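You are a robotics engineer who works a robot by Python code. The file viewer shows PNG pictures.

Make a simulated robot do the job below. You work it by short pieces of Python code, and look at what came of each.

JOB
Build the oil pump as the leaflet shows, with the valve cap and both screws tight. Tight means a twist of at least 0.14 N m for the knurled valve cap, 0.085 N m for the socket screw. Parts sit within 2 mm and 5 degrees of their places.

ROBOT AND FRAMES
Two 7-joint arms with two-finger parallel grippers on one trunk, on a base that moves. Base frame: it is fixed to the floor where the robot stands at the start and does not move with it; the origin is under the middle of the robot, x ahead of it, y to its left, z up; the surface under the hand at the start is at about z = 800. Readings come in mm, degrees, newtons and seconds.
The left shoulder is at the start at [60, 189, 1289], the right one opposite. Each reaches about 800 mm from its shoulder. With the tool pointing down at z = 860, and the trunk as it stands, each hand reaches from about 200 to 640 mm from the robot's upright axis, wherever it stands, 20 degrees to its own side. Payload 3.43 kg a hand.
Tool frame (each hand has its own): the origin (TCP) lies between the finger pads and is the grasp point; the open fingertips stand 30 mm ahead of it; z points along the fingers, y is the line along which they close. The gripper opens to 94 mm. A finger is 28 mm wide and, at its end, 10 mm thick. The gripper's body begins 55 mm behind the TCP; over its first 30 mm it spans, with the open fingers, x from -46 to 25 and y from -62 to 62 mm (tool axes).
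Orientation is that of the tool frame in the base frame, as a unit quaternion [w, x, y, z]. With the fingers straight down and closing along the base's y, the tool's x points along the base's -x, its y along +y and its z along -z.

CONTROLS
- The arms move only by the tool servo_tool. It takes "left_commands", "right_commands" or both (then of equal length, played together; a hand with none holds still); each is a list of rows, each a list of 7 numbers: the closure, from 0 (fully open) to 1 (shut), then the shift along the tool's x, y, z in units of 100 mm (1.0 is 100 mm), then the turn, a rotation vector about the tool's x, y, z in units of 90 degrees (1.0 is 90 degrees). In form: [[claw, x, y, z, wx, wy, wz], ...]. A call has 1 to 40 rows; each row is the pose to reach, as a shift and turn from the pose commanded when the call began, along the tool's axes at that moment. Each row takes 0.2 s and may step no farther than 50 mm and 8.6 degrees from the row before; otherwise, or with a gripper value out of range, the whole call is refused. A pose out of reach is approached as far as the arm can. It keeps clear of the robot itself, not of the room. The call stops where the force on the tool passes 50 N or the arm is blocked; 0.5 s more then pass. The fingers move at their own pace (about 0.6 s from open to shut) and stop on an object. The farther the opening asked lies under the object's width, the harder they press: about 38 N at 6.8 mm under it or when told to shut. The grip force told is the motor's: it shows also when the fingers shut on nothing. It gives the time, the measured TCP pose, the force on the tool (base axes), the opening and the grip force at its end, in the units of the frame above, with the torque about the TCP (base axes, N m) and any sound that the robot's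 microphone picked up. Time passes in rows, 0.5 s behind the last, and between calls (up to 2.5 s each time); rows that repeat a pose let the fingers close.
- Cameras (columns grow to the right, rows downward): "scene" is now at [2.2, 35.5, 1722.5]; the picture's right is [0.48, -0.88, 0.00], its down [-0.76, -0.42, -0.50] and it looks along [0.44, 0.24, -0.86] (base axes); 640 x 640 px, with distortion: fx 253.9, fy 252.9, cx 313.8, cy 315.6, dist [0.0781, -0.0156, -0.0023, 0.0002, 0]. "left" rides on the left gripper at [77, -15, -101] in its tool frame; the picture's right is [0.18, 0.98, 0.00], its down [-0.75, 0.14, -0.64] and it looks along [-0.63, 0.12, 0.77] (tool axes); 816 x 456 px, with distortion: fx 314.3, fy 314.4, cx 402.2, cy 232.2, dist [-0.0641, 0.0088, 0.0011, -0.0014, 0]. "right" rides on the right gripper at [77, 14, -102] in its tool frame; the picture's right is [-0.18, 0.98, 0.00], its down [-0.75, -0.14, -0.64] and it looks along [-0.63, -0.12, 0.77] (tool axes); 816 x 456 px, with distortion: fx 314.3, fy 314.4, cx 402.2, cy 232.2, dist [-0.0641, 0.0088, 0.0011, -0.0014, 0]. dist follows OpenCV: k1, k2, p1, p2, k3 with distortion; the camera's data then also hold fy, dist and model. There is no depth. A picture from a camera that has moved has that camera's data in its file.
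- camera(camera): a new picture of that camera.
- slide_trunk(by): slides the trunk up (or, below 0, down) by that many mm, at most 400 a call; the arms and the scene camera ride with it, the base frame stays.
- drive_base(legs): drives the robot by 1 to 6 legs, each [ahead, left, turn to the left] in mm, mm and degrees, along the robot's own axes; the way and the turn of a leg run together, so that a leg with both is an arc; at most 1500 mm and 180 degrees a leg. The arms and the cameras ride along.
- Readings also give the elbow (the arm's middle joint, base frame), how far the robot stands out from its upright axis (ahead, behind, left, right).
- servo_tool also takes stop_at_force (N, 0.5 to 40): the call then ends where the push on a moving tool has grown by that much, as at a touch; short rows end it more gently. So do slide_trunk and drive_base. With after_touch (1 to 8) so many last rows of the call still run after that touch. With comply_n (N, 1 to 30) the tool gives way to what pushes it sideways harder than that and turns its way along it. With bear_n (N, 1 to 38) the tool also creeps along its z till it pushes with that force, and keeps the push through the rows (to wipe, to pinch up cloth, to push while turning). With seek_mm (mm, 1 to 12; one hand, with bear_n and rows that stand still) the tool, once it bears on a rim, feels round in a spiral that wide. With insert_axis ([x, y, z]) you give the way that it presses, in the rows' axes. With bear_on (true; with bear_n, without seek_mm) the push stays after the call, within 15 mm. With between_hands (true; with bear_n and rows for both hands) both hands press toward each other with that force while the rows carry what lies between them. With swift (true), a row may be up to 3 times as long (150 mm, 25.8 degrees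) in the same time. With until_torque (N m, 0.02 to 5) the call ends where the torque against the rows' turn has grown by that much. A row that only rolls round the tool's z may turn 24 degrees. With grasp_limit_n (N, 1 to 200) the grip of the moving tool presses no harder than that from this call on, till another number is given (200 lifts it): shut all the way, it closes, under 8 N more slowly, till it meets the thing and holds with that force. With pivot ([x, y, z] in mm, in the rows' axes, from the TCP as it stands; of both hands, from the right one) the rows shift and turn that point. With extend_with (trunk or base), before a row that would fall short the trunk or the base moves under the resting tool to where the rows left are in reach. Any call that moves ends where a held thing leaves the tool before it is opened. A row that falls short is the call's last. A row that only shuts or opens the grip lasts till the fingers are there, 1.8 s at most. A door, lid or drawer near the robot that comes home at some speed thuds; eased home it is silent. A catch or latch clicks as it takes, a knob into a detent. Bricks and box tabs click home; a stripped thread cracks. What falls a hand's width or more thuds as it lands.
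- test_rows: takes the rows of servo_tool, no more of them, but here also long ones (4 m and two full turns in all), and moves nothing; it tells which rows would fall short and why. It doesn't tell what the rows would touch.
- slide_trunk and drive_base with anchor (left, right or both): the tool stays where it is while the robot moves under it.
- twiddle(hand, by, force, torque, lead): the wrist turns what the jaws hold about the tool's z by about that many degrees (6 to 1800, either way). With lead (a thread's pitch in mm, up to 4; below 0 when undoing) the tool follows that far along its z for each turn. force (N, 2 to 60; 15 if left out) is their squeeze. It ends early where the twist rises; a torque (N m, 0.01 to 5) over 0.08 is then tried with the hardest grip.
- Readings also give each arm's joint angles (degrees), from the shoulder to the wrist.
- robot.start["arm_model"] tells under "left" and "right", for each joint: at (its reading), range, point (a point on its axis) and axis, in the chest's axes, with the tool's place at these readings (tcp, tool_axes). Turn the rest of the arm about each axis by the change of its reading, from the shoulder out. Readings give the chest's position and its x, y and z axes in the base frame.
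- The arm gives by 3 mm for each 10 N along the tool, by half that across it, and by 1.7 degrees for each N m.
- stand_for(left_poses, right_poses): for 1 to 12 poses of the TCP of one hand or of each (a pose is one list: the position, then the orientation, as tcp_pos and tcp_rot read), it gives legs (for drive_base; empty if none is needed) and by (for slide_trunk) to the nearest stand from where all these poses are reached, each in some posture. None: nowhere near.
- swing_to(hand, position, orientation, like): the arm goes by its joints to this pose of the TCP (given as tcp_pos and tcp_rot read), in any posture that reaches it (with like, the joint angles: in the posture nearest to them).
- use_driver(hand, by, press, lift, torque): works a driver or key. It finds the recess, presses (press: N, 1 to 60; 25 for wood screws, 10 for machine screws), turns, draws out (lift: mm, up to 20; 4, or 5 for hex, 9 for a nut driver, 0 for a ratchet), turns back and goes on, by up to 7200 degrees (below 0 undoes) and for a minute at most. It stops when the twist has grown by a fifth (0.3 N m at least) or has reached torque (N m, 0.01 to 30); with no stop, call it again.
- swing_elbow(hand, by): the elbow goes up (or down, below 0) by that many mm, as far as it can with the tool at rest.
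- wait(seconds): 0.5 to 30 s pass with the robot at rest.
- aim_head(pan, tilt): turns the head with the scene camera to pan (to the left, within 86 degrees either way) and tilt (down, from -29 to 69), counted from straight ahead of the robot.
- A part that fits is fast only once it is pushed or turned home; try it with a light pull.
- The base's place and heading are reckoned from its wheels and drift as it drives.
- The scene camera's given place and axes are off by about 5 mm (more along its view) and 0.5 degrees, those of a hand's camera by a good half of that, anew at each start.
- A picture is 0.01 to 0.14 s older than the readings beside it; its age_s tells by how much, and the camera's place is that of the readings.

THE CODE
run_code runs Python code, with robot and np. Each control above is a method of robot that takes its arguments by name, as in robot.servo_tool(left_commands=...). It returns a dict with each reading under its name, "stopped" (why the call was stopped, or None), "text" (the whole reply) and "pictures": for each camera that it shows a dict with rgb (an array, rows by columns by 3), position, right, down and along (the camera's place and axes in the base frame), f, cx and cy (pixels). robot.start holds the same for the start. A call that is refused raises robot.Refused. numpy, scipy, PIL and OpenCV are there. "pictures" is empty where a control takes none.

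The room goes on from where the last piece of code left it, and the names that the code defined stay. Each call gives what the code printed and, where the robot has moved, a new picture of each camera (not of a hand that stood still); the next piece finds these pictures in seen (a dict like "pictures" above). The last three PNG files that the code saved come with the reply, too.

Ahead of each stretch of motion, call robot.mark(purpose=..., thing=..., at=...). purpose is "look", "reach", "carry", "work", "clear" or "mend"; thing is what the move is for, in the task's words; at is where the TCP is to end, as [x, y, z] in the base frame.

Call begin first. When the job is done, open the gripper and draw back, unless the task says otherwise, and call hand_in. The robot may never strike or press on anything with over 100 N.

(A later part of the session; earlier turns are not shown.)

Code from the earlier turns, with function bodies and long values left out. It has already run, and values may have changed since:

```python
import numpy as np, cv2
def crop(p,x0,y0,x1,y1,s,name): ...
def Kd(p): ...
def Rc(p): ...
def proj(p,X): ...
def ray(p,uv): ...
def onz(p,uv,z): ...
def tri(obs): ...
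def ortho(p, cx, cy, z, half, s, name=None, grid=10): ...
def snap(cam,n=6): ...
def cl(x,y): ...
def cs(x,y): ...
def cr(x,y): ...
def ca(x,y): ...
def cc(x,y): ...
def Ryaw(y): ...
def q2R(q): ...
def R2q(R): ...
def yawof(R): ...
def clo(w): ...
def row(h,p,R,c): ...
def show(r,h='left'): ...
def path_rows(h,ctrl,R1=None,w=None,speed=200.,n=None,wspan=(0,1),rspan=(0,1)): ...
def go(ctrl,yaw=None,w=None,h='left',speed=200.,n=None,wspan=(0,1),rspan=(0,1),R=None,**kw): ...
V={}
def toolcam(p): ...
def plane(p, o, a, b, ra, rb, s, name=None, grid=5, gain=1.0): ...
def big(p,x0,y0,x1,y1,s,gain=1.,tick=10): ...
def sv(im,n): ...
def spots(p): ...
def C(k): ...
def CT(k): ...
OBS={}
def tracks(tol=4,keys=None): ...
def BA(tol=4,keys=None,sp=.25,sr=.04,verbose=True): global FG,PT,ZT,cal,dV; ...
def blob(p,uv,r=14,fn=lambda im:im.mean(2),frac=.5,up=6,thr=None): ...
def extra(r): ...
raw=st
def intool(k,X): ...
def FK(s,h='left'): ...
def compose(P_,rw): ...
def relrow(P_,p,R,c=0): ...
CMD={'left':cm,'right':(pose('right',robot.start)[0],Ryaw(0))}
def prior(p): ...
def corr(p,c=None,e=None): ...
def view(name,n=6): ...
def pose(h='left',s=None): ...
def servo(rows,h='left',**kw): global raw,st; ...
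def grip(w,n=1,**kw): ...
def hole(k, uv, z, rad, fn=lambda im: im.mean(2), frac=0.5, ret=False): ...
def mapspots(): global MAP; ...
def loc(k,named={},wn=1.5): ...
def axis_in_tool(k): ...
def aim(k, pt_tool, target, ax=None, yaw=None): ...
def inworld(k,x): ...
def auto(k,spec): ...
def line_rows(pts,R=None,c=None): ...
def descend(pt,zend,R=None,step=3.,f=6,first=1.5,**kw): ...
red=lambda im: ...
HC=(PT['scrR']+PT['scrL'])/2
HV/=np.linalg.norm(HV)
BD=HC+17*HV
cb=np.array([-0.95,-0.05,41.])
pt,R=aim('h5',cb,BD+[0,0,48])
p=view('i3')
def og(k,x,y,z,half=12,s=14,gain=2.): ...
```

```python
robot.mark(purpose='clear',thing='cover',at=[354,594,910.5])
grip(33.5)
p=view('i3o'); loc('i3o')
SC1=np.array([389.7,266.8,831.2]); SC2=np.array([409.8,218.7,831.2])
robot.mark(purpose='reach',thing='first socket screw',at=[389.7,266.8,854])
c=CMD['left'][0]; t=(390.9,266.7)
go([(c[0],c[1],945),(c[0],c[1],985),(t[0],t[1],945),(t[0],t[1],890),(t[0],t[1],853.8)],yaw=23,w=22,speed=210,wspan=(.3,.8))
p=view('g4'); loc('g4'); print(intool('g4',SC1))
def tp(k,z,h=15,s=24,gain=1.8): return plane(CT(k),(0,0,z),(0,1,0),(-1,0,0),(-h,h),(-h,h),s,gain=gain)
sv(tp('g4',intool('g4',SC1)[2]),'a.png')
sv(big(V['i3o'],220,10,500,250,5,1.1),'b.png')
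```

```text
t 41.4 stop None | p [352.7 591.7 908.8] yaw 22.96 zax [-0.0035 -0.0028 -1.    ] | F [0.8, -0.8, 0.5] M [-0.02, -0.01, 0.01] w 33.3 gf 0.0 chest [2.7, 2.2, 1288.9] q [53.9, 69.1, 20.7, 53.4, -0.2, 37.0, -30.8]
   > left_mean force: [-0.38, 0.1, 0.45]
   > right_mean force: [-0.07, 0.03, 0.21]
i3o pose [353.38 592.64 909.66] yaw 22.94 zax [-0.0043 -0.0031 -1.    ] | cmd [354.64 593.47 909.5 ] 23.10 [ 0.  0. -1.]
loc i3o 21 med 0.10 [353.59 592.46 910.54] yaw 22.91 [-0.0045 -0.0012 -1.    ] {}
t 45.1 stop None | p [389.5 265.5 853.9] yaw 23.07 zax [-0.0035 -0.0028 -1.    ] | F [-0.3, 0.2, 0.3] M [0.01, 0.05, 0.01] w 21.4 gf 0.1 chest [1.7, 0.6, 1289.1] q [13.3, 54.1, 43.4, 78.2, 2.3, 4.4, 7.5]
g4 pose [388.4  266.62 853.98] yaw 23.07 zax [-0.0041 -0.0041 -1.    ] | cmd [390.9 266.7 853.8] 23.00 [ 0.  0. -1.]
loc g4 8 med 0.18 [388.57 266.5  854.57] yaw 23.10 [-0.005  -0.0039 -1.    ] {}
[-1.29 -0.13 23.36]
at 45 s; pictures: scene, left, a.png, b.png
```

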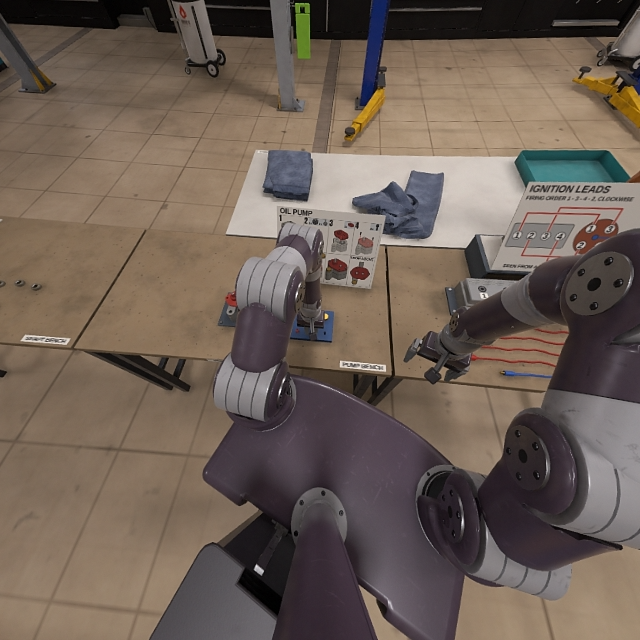

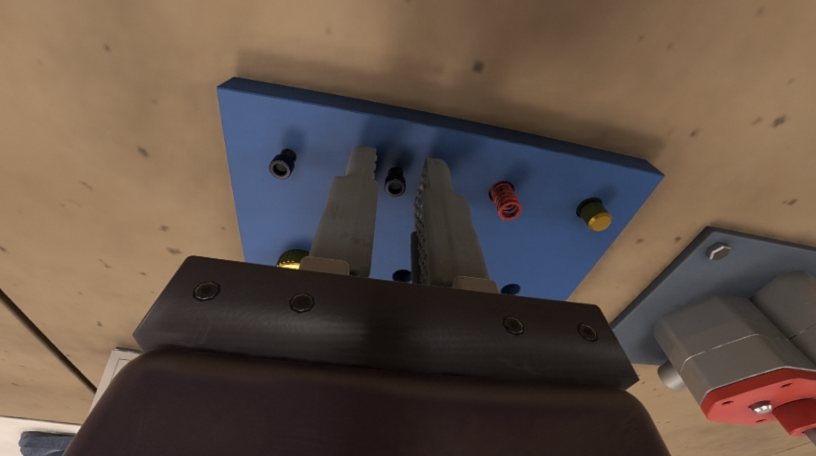

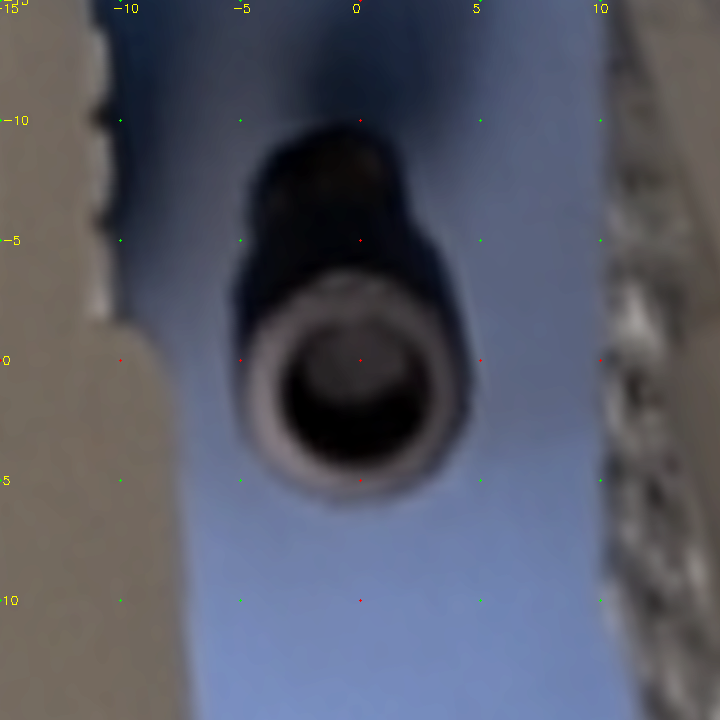

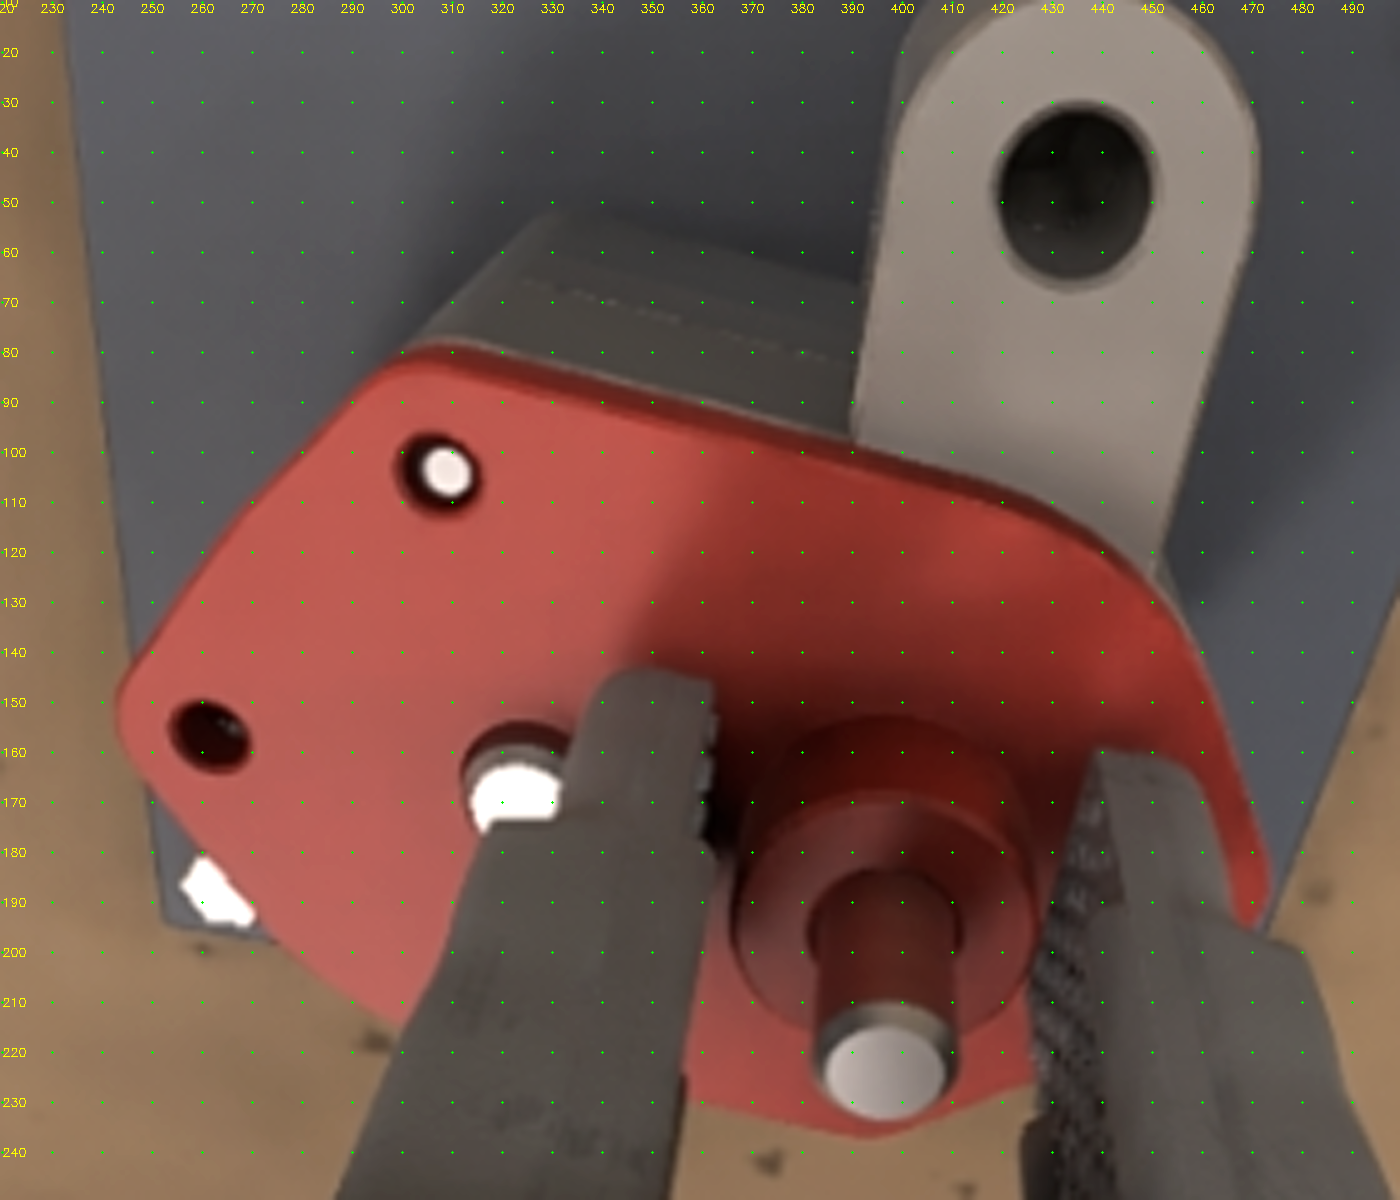

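```python
servo([[1,-0.009,0,0,0,0,0]])
p=view('g4c'); loc('g4c')
if 6<raw['left_grip_width']<11:
    robot.mark(purpose='carry',thing='first socket screw',at=[379.6,534.9,915])
    c=CMD['left'][0]; t=(380.4,534.5)
    go([(c[0],c[1],890),(c[0],c[1],962),(t[0],t[1],968),(t[0],t[1],934)],yaw=23,speed=200)
    p=view('h6'); loc('h6'); auto('h6',{'valve':10,'boltA':9})
    sv(big(p,320,80,480,220,8,1.4),'a.png')
    sv(np.hstack([tp('h6',23.4,20,16),tp('g4c',23.4,20,16)]),'b.png')
    sv(big(V['g4'],470,165,630,245,9,1.4),'c.png')
```

```text
t 46.3 stop None | p [390.1 266.4 854.5] yaw 23.07 zax [-0.0051 -0.0051 -1.    ] | F [0.3, -0.5, -0.2] M [0.03, 0.03, -0.01] w 8.3 gf 38.4 chest [1.7, 0.5, 1289.1] q [13.3, 54.1, 43.2, 78.1, 2.4, 4.7, 7.5]
g4c pose [390.3  266.86 854.84] yaw 23.06 zax [-0.005  -0.0047 -1.    ] | cmd [391.73 267.05 853.8 ] 23.00 [ 0.  0. -1.]
loc g4c 9 med 0.13 [390.16 266.73 855.29] yaw 23.10 [-0.0054 -0.0042 -1.    ] {}
t 49.6 stop None | p [380. 534. 934.] yaw 23.07 zax [-0.0024  0.0016 -1.    ] | F [0.1, 0.2, 0.0] M [0.01, 0.02, -0.01] w 8.3 gf 37.9 chest [2.0, 3.4, 1289.2] q [47.2, 58.5, 26.4, 63.2, -0.3, 31.8, -24.0]
h6 pose [379.65 535.01 933.89] yaw 23.06 zax [-0.0026  0.0015 -1.    ] | cmd [380.4 534.5 934. ] 23.00 [ 0.  0. -1.]
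loc h6 21 med 0.09 [379.52 535.22 934.78] yaw 22.94 [-0.0026  0.0016 -1.    ] {}
  hole h6 [300.05 576.5  868.43] dia 12.84
  hole h6 [446.43 533.31 812.38] dia 7.66
loc h6 23 med 0.10 [379.45 535.25 934.74] yaw 22.94 [-0.0022  0.0017 -1.    ] {'boltA': [2.6, 1.7], 'valve': [-0.1, -0.1]}
at 50 s; pictures: scene, left, a.png, b.png, c.png
```

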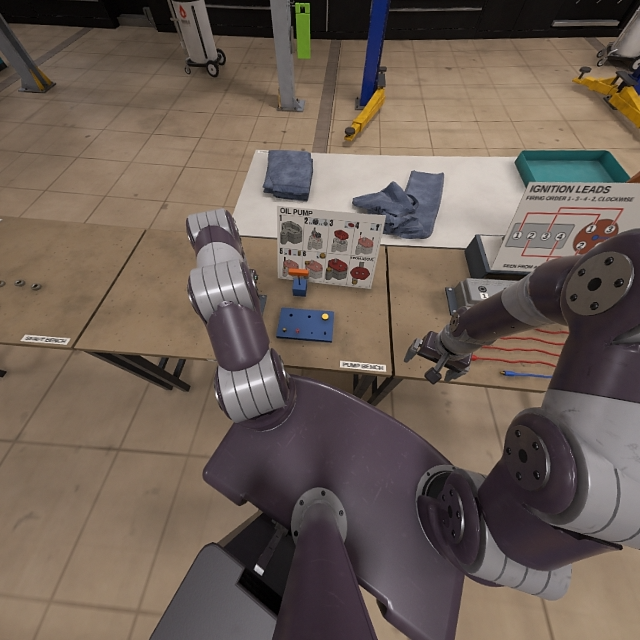

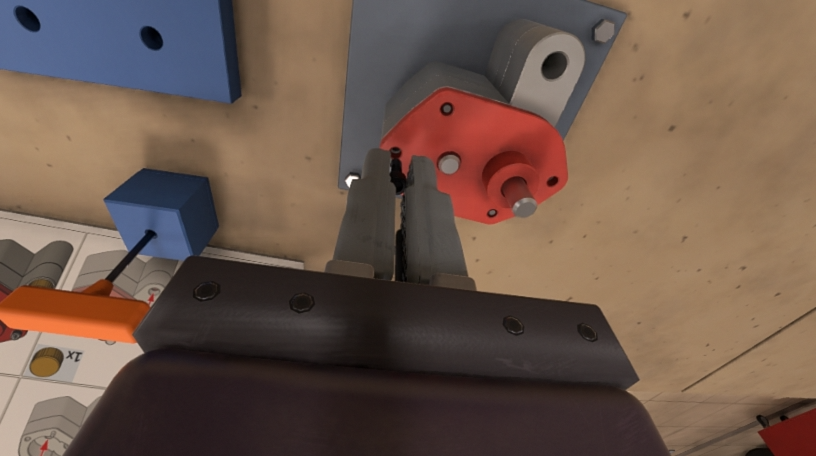

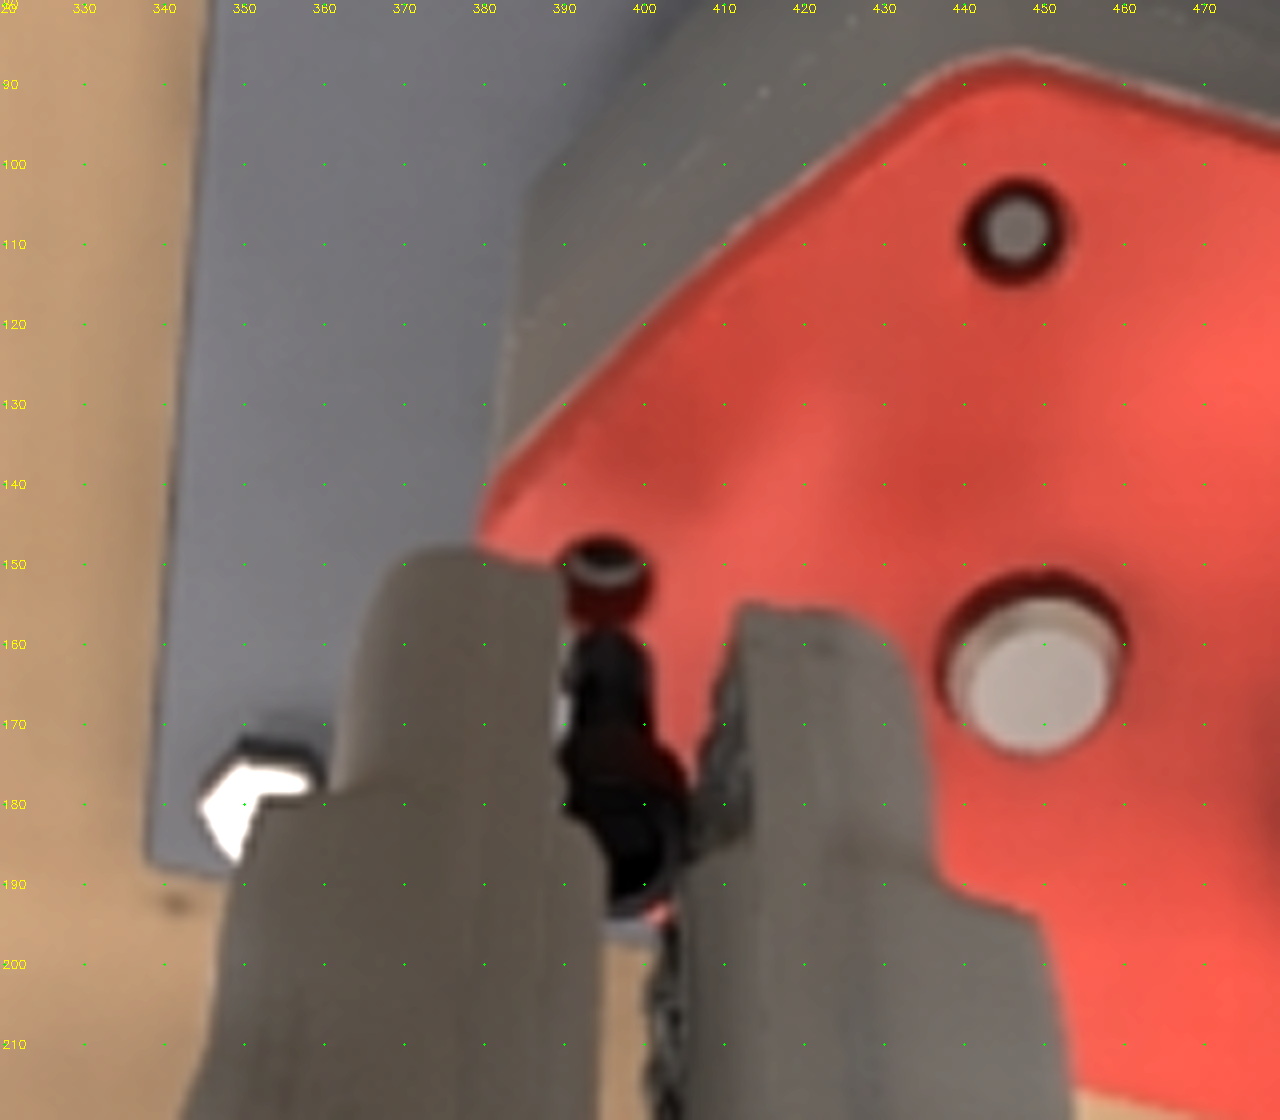

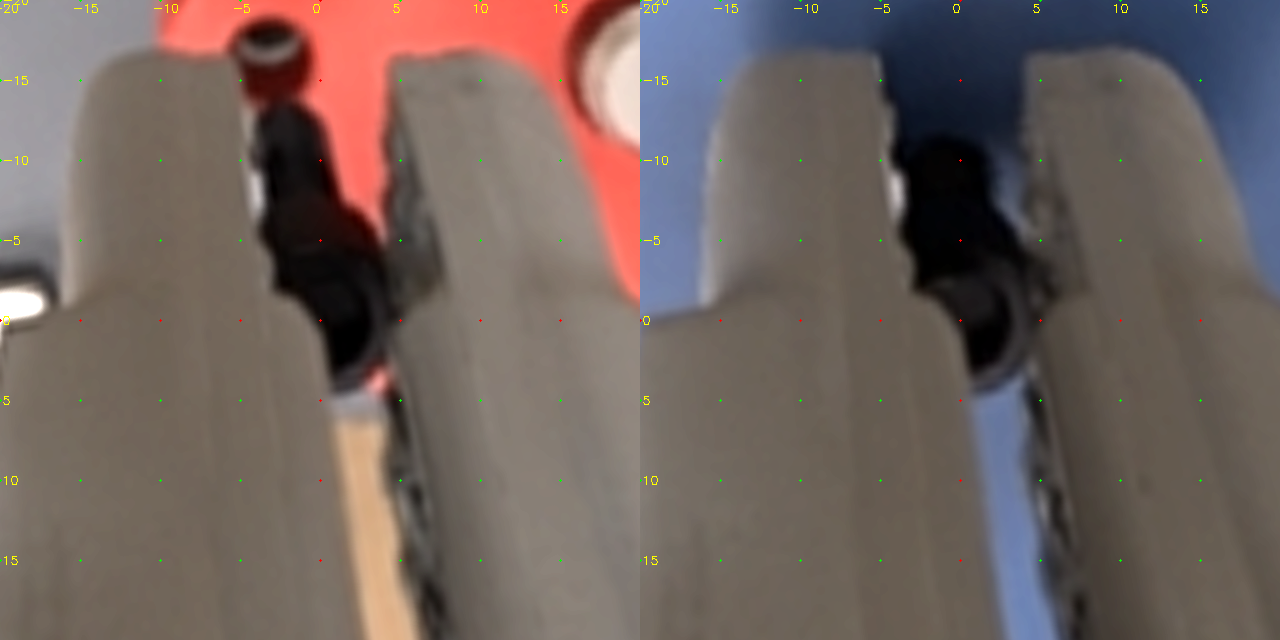

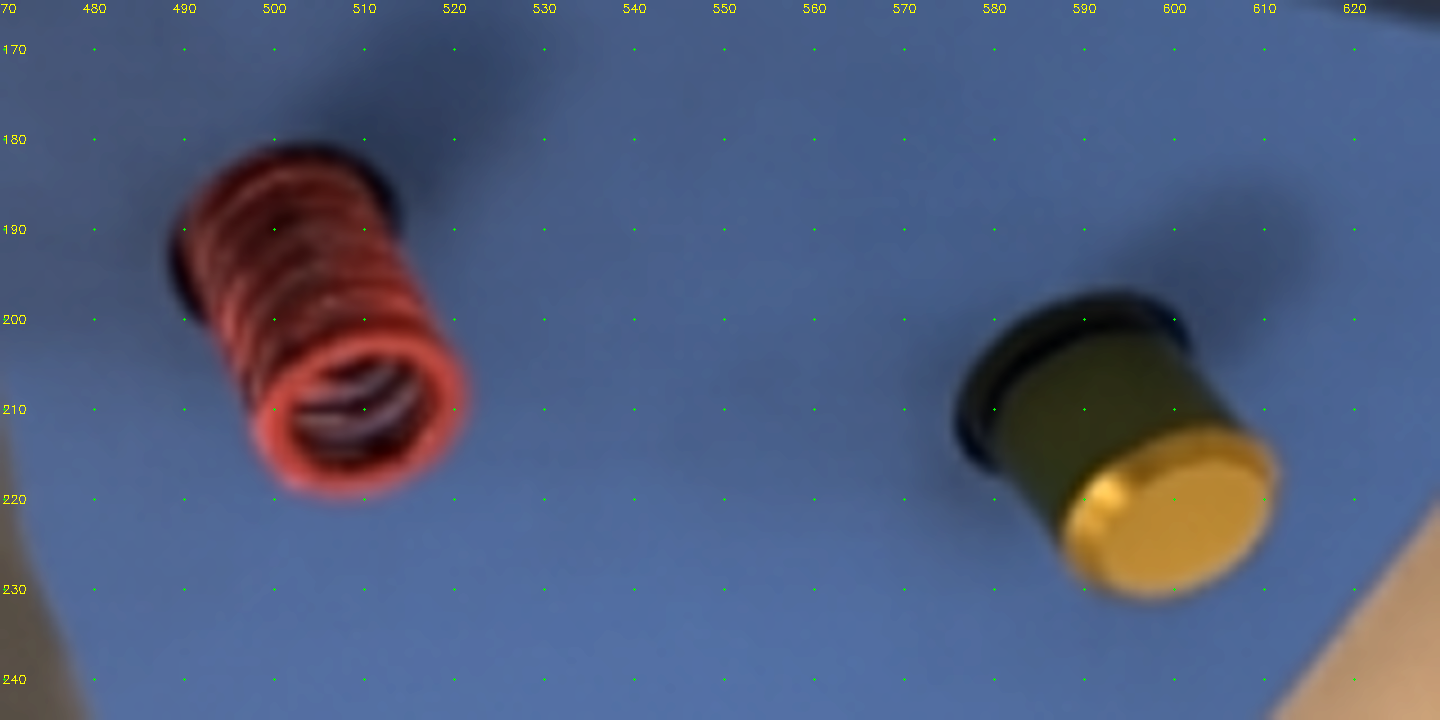

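```python
del OBS['boltA']['h6']; loc('h6')
HR=onz(C('h6'),(395,152.6),876.8); HL=hole('h6',(552.5,180.5),876.8,5.5,red,ret=True)
tip=np.array([0.2,-0.2,45.4]); print(HR,HL,inworld('h6',tip),PT['scrR'])
tg=np.r_[(HR[:2]+PT['scrR'][:2])/2,888]
pt,R=aim('h6',tip,tg); print(pt)
r=descend(pt,908,R,step=2.5,f=4)
p=view('i4'); loc('i4'); auto('i4',{'valve':10})
print(inworld('i4',tip))
sv(big(p,320,90,480,230,8,1.4),'a.png')
```

```text
loc h6 22 med 0.09 [379.49 535.19 934.76] yaw 22.94 [-0.0024  0.0018 -1.    ] {'valve': [-0.0, -0.1]}
  hole h6 [343.18 621.57 876.8 ] dia 6.70
[379.86437483 534.80233859 876.8       ] [343.17855202 621.57037535 876.8       ] [379.27 535.01 889.36] [379.68585959 534.83072282 868.85467891]
[380.90381012 534.30679124 932.64309568]
t 52.4 stop stopped in row 11 (left hand): the force on the tool changed by as much as was asked; the commanded pose now lies on the row's line, as far along as the tool got | p [378.6 532.8 911.6] yaw 23.07 zax [-0.0028  0.0035 -1.    ] | F [-2.3, 1.7, 0.9] M [0.01, 0.04, 0.0] w 8.3 gf 38.1 chest [1.6, 3.6, 1289.2] q [47.1, 62.4, 26.1, 60.6, -0.5, 30.8, -23.7]
   > stopped in row 11 (left hand): the force on the tool changed by as much as was asked; the commanded pose now lies on the row's line, as far along as the tool got
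   (commanded place re-read)
i4 pose [378.79 533.57 912.41] yaw 23.02 zax [-0.0042  0.0016 -1.    ] | cmd [380.9  534.31 911.6 ] 23.00 [ 0.  0. -1.]
loc i4 22 med 0.08 [379.63 534.75 911.73] yaw 22.97 [-0.0047  0.0023 -1.    ] {}
  hole i4 [300.02 576.54 868.43] dia 12.84
loc i4 23 med 0.10 [379.64 534.7  911.71] yaw 22.98 [-0.0045  0.0025 -1.    ] {'valve': [-0.1, -0.1]}
[379.32 534.55 866.31]
at 52 s; pictures: scene, left, a.png
```

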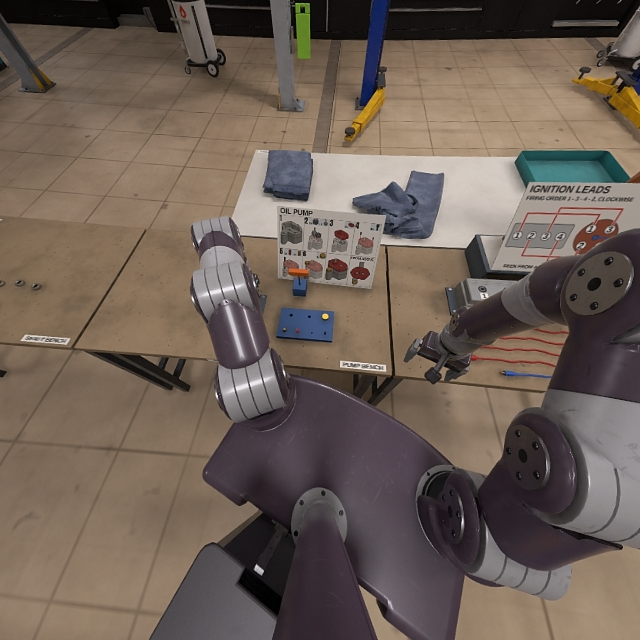

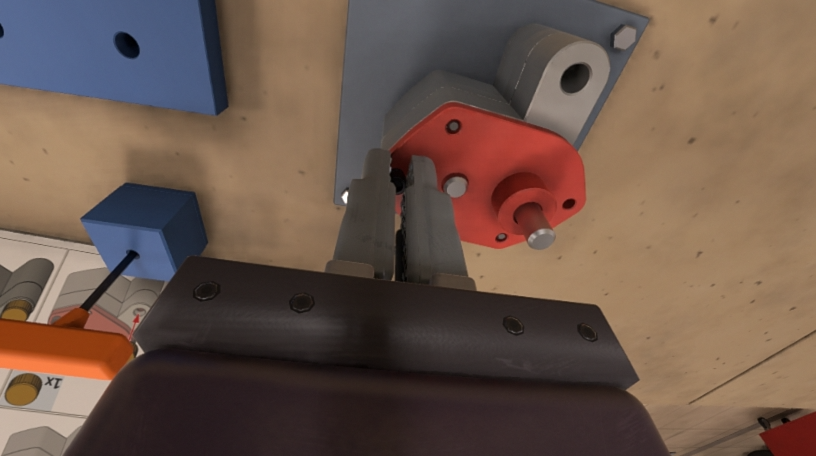

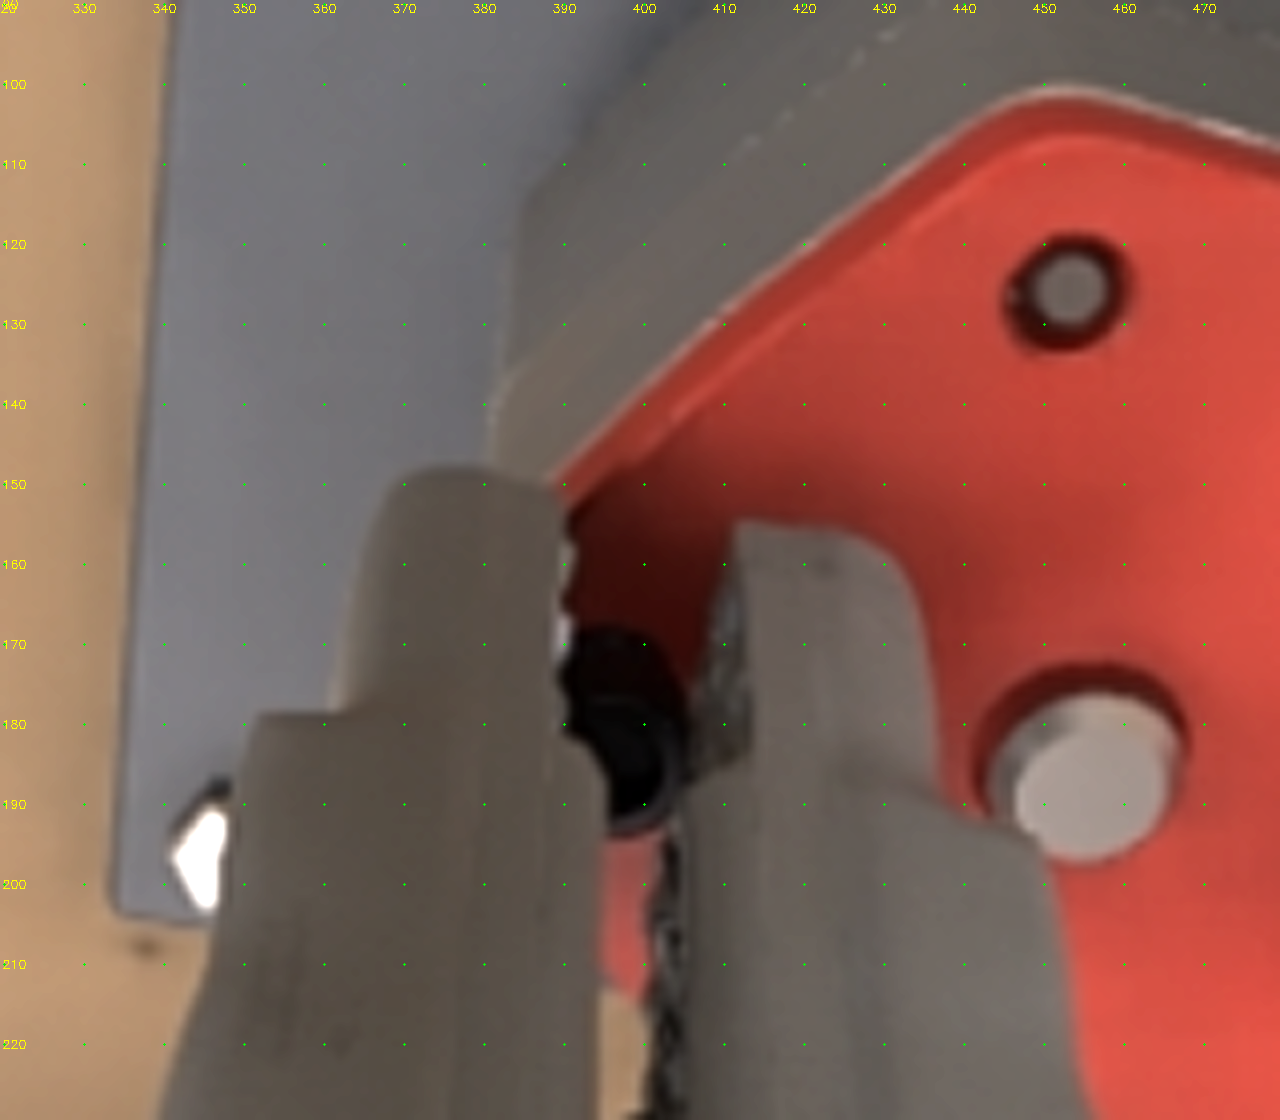

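```python
robot.mark(purpose='work',thing='first socket screw',at=[379.6,534.8,911.3])
n=6
rows=[[1,0,0,0.01*min(1,(i+1)/2)*.7+0.0025*(i+1)/n,0,0,(i+1)/n] for i in range(n)]
r=servo(rows)
p=view('i4t'); loc('i4t')
robot.mark(purpose='clear',thing='first socket screw',at=[379.6,534.8,911.3])
grip(22)
p=view('i4o'); loc('i4o')
sv(np.hstack([tp('i4t',23.4,20,16),tp('i4o',23.4,20,16)]),'b.png')
```

```text
t 54.1 stop None | p [378.4 532.5 911.3] yaw -67.25 zax [-5.0e-04 -4.4e-03 -1.0e+00] | F [-0.2, -2.4, 0.3] M [0.01, -0.06, -0.02] w 8.3 gf 37.7 chest [1.9, 3.1, 1289.2] q [47.3, 62.5, 26.2, 60.5, 0.4, 30.9, -114.9]
i4t pose [379.07 533.95 911.22] yaw -67.29 zax [-3.0e-04 -3.3e-03 -1.0e+00] | cmd [380.9  534.31 910.65] -67.00 [ 0.  0. -1.]
loc i4t 8 med 0.17 [379.64 534.7  911.17] yaw -67.32 [ 2.0e-04 -3.5e-03 -1.0e+00] {}
t 54.8 stop None | p [378.4 533.1 911.1] yaw -67.25 zax [ 0.0011 -0.0055 -1.    ] | F [0.1, -0.4, -0.3] M [0.01, 0.03, -0.01] w 22.3 gf 0.1 chest [2.0, 3.5, 1289.2] q [47.4, 62.5, 26.1, 60.4, 0.4, 31.0, -114.9]
   > left_mean force: [-0.14, -0.49, 0.28]
   > right_mean force: [0.22, -0.41, -0.35]
i4o pose [379.54 534.79 911.36] yaw -67.28 zax [ 6.0e-04 -4.5e-03 -1.0e+00] | cmd [380.9  534.31 910.65] -67.00 [ 0.  0. -1.]
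loc i4o 9 med 0.08 [379.61 535.38 910.83] yaw -67.32 [ 5.0e-04 -4.9e-03 -1.0e+00] {}
at 55 s; pictures: scene, left, b.png
```

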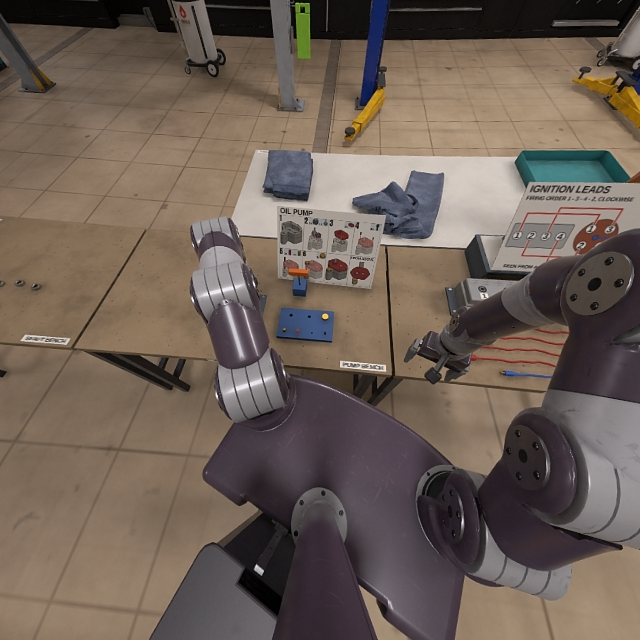

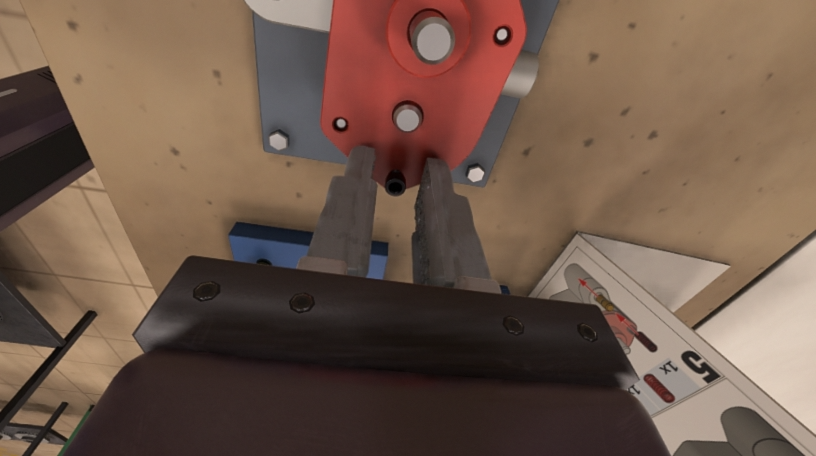

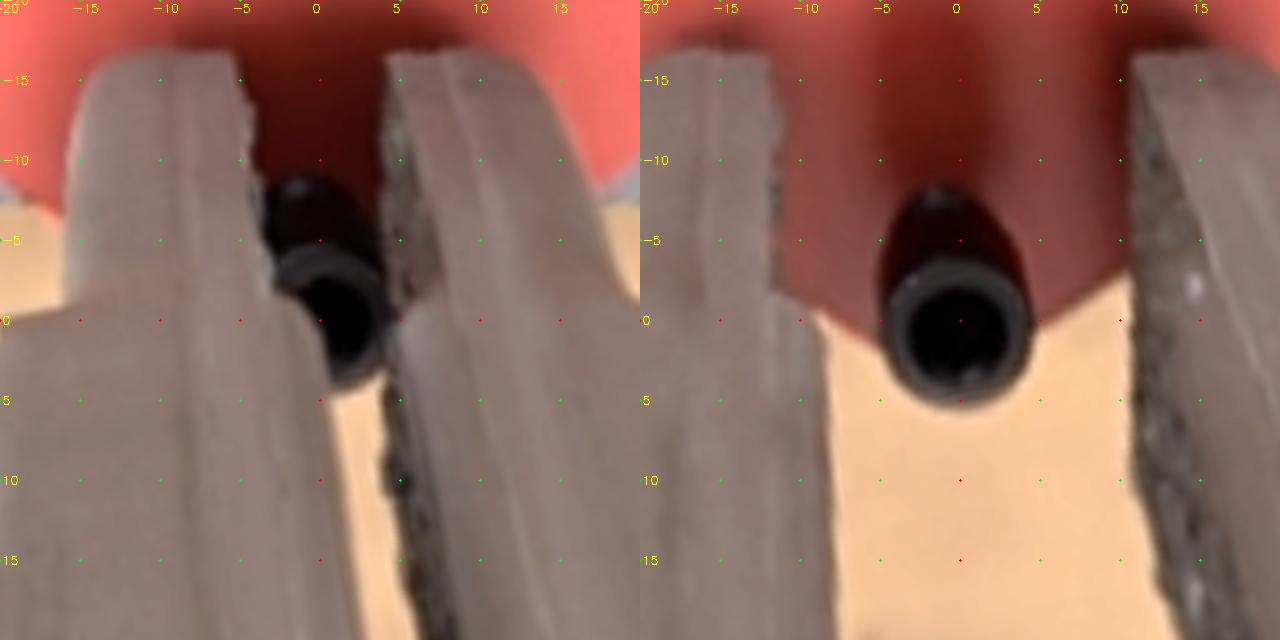

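```python
robot.mark(purpose='reach',thing='second socket screw',at=[409.8,218.7,854.5])
c=CMD['left'][0]; t=(411.7,218.9)
go([(c[0],c[1],945),(t[0],t[1],925),(t[0],t[1],885),(t[0],t[1],853.8)],yaw=-67,w=22,speed=210)
p=view('g5'); loc('g5'); print(intool('g5',SC2))
sv(tp('g5',intool('g5',SC2)[2]),'a.png')
sv(big(V['i4o'],520,230,760,440,5,1.1,0)[::-1,::-1].copy(),'b.png')
```

```text
t 58.0 stop None | p [410.2 217.7 854.1] yaw -67.25 zax [-5.0e-04 -4.4e-03 -1.0e+00] | F [0.3, -0.1, 0.2] M [-0.01, -0.02, -0.01] w 22.3 gf 0.0 chest [1.0, 0.3, 1288.6] q [4.9, 55.4, 41.8, 76.1, 2.0, 6.7, -74.2]
g5 pose [410.39 218.11 854.73] yaw -67.27 zax [-8.0e-04 -3.9e-03 -1.0e+00] | cmd [411.7 218.9 853.8] -67.00 [ 0.  0. -1.]
loc g5 5 med 0.67 [410.47 219.04 854.82] yaw -67.33 [-0.0014 -0.0039 -1.    ] {}
[ 2.000e-02 -6.900e-01  2.362e+01]
at 58 s; pictures: scene, left, a.png, b.png
```

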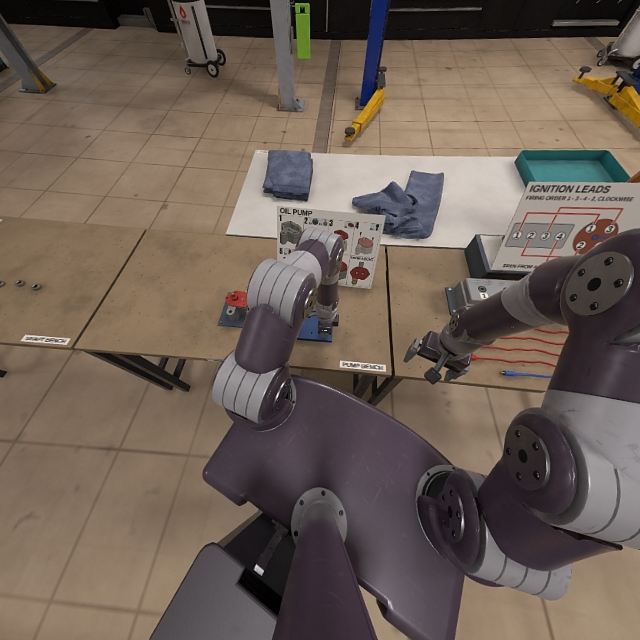

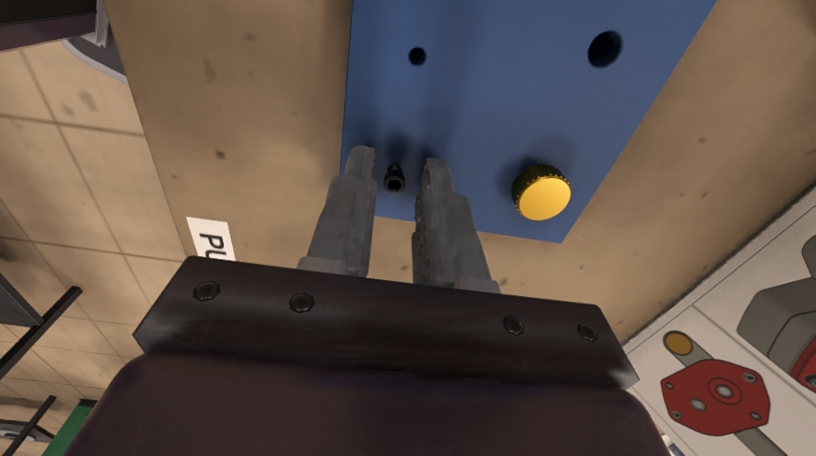

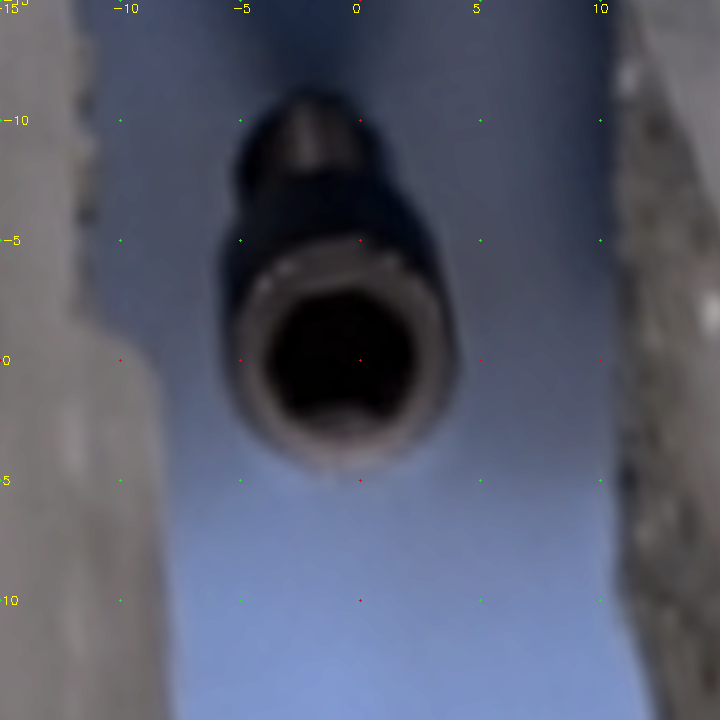

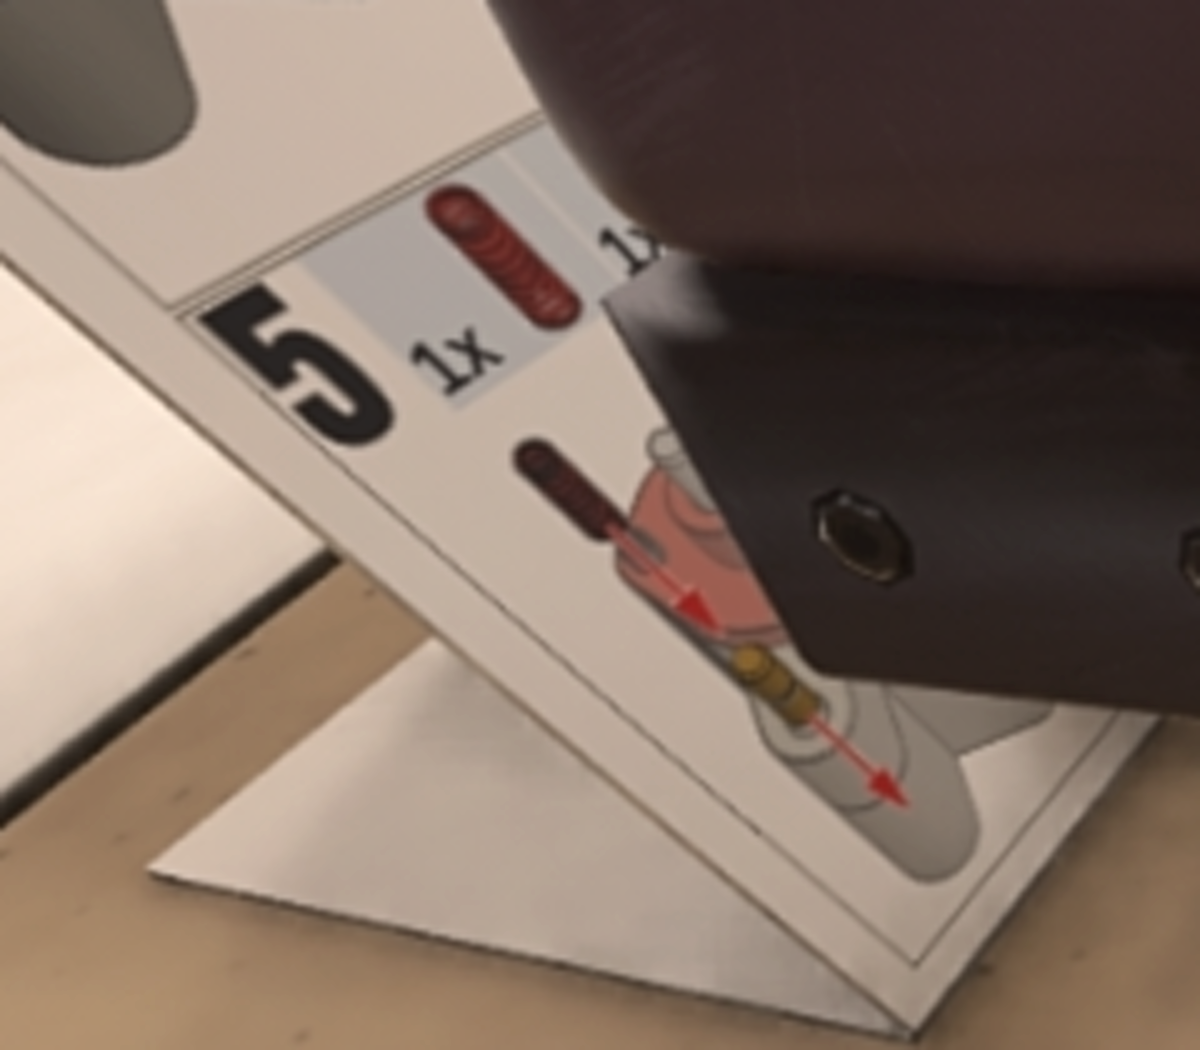

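```python
servo([[1,0,-0.005,0,0,0,0]])
p=view('g5c')
if 6<raw['left_grip_width']<11:
    robot.mark(purpose='carry',thing='second socket screw',at=[343.1,621.6,912])
    c=CMD['left'][0]; t=(343.9,621.4)
    go([(c[0],c[1],885),(c[0],c[1],950),(t[0],t[1],1000),(t[0],t[1],960),(t[0],t[1],927.5)],yaw=-67,speed=220)
    p=view('h7'); loc('h7'); auto('h7',{'valve':10})
    sv(big(p,320,80,480,220,8,1.4),'a.png')
    sv(np.hstack([tp('h7',23.6,20,16),tp('g5c',23.6,20,16)]),'b.png')
    sv(og('h7',343,621.6,876.8,15,24,1.5),'c.png')
```

```text
t 58.5 stop None | p [410.3 217.5 854.1] yaw -66.74 zax [-5.0e-04 -4.4e-03 -1.0e+00] | F [0.5, 0.0, -0.8] M [0.0, -0.01, -0.02] w 8.8 gf 38.0 chest [1.1, 0.3, 1288.6] q [4.8, 55.4, 41.8, 76.1, 2.2, 6.8, -73.7]
g5c pose [410.71 218.36 854.88] yaw -66.76 zax [-0.0015 -0.0043 -1.    ] | cmd [411.24 218.7  853.8 ] -67.00 [ 0.  0. -1.]
t 62.8 stop None | p [343.7 621.8 927.6] yaw -66.84 zax [-0.0017  0.0011 -1.    ] | F [-1.1, -0.3, -0.7] M [0.0, -0.02, 0.01] w 8.8 gf 38.1 chest [1.9, 1.8, 1288.5] q [56.8, 70.1, 18.4, 49.9, -0.1, 41.5, -123.5]
h7 pose [343.52 622.54 928.09] yaw -66.82 zax [-0.0019  0.0023 -1.    ] | cmd [343.9 621.4 927.5] -67.00 [ 0.  0. -1.]
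loc h7 10 med 0.13 [343.22 621.9  927.78] yaw -66.80 [-0.002   0.0022 -1.    ] {}
  hole h7 [300.48 575.31 868.43] dia 12.75
loc h7 11 med 0.20 [342.69 622.53 927.2 ] yaw -66.93 [ 2.e-03 -3.e-04 -1.e+00] {'valve': [-0.0, -0.2]}
at 63 s; pictures: scene, left, a.png, b.png, c.png
```

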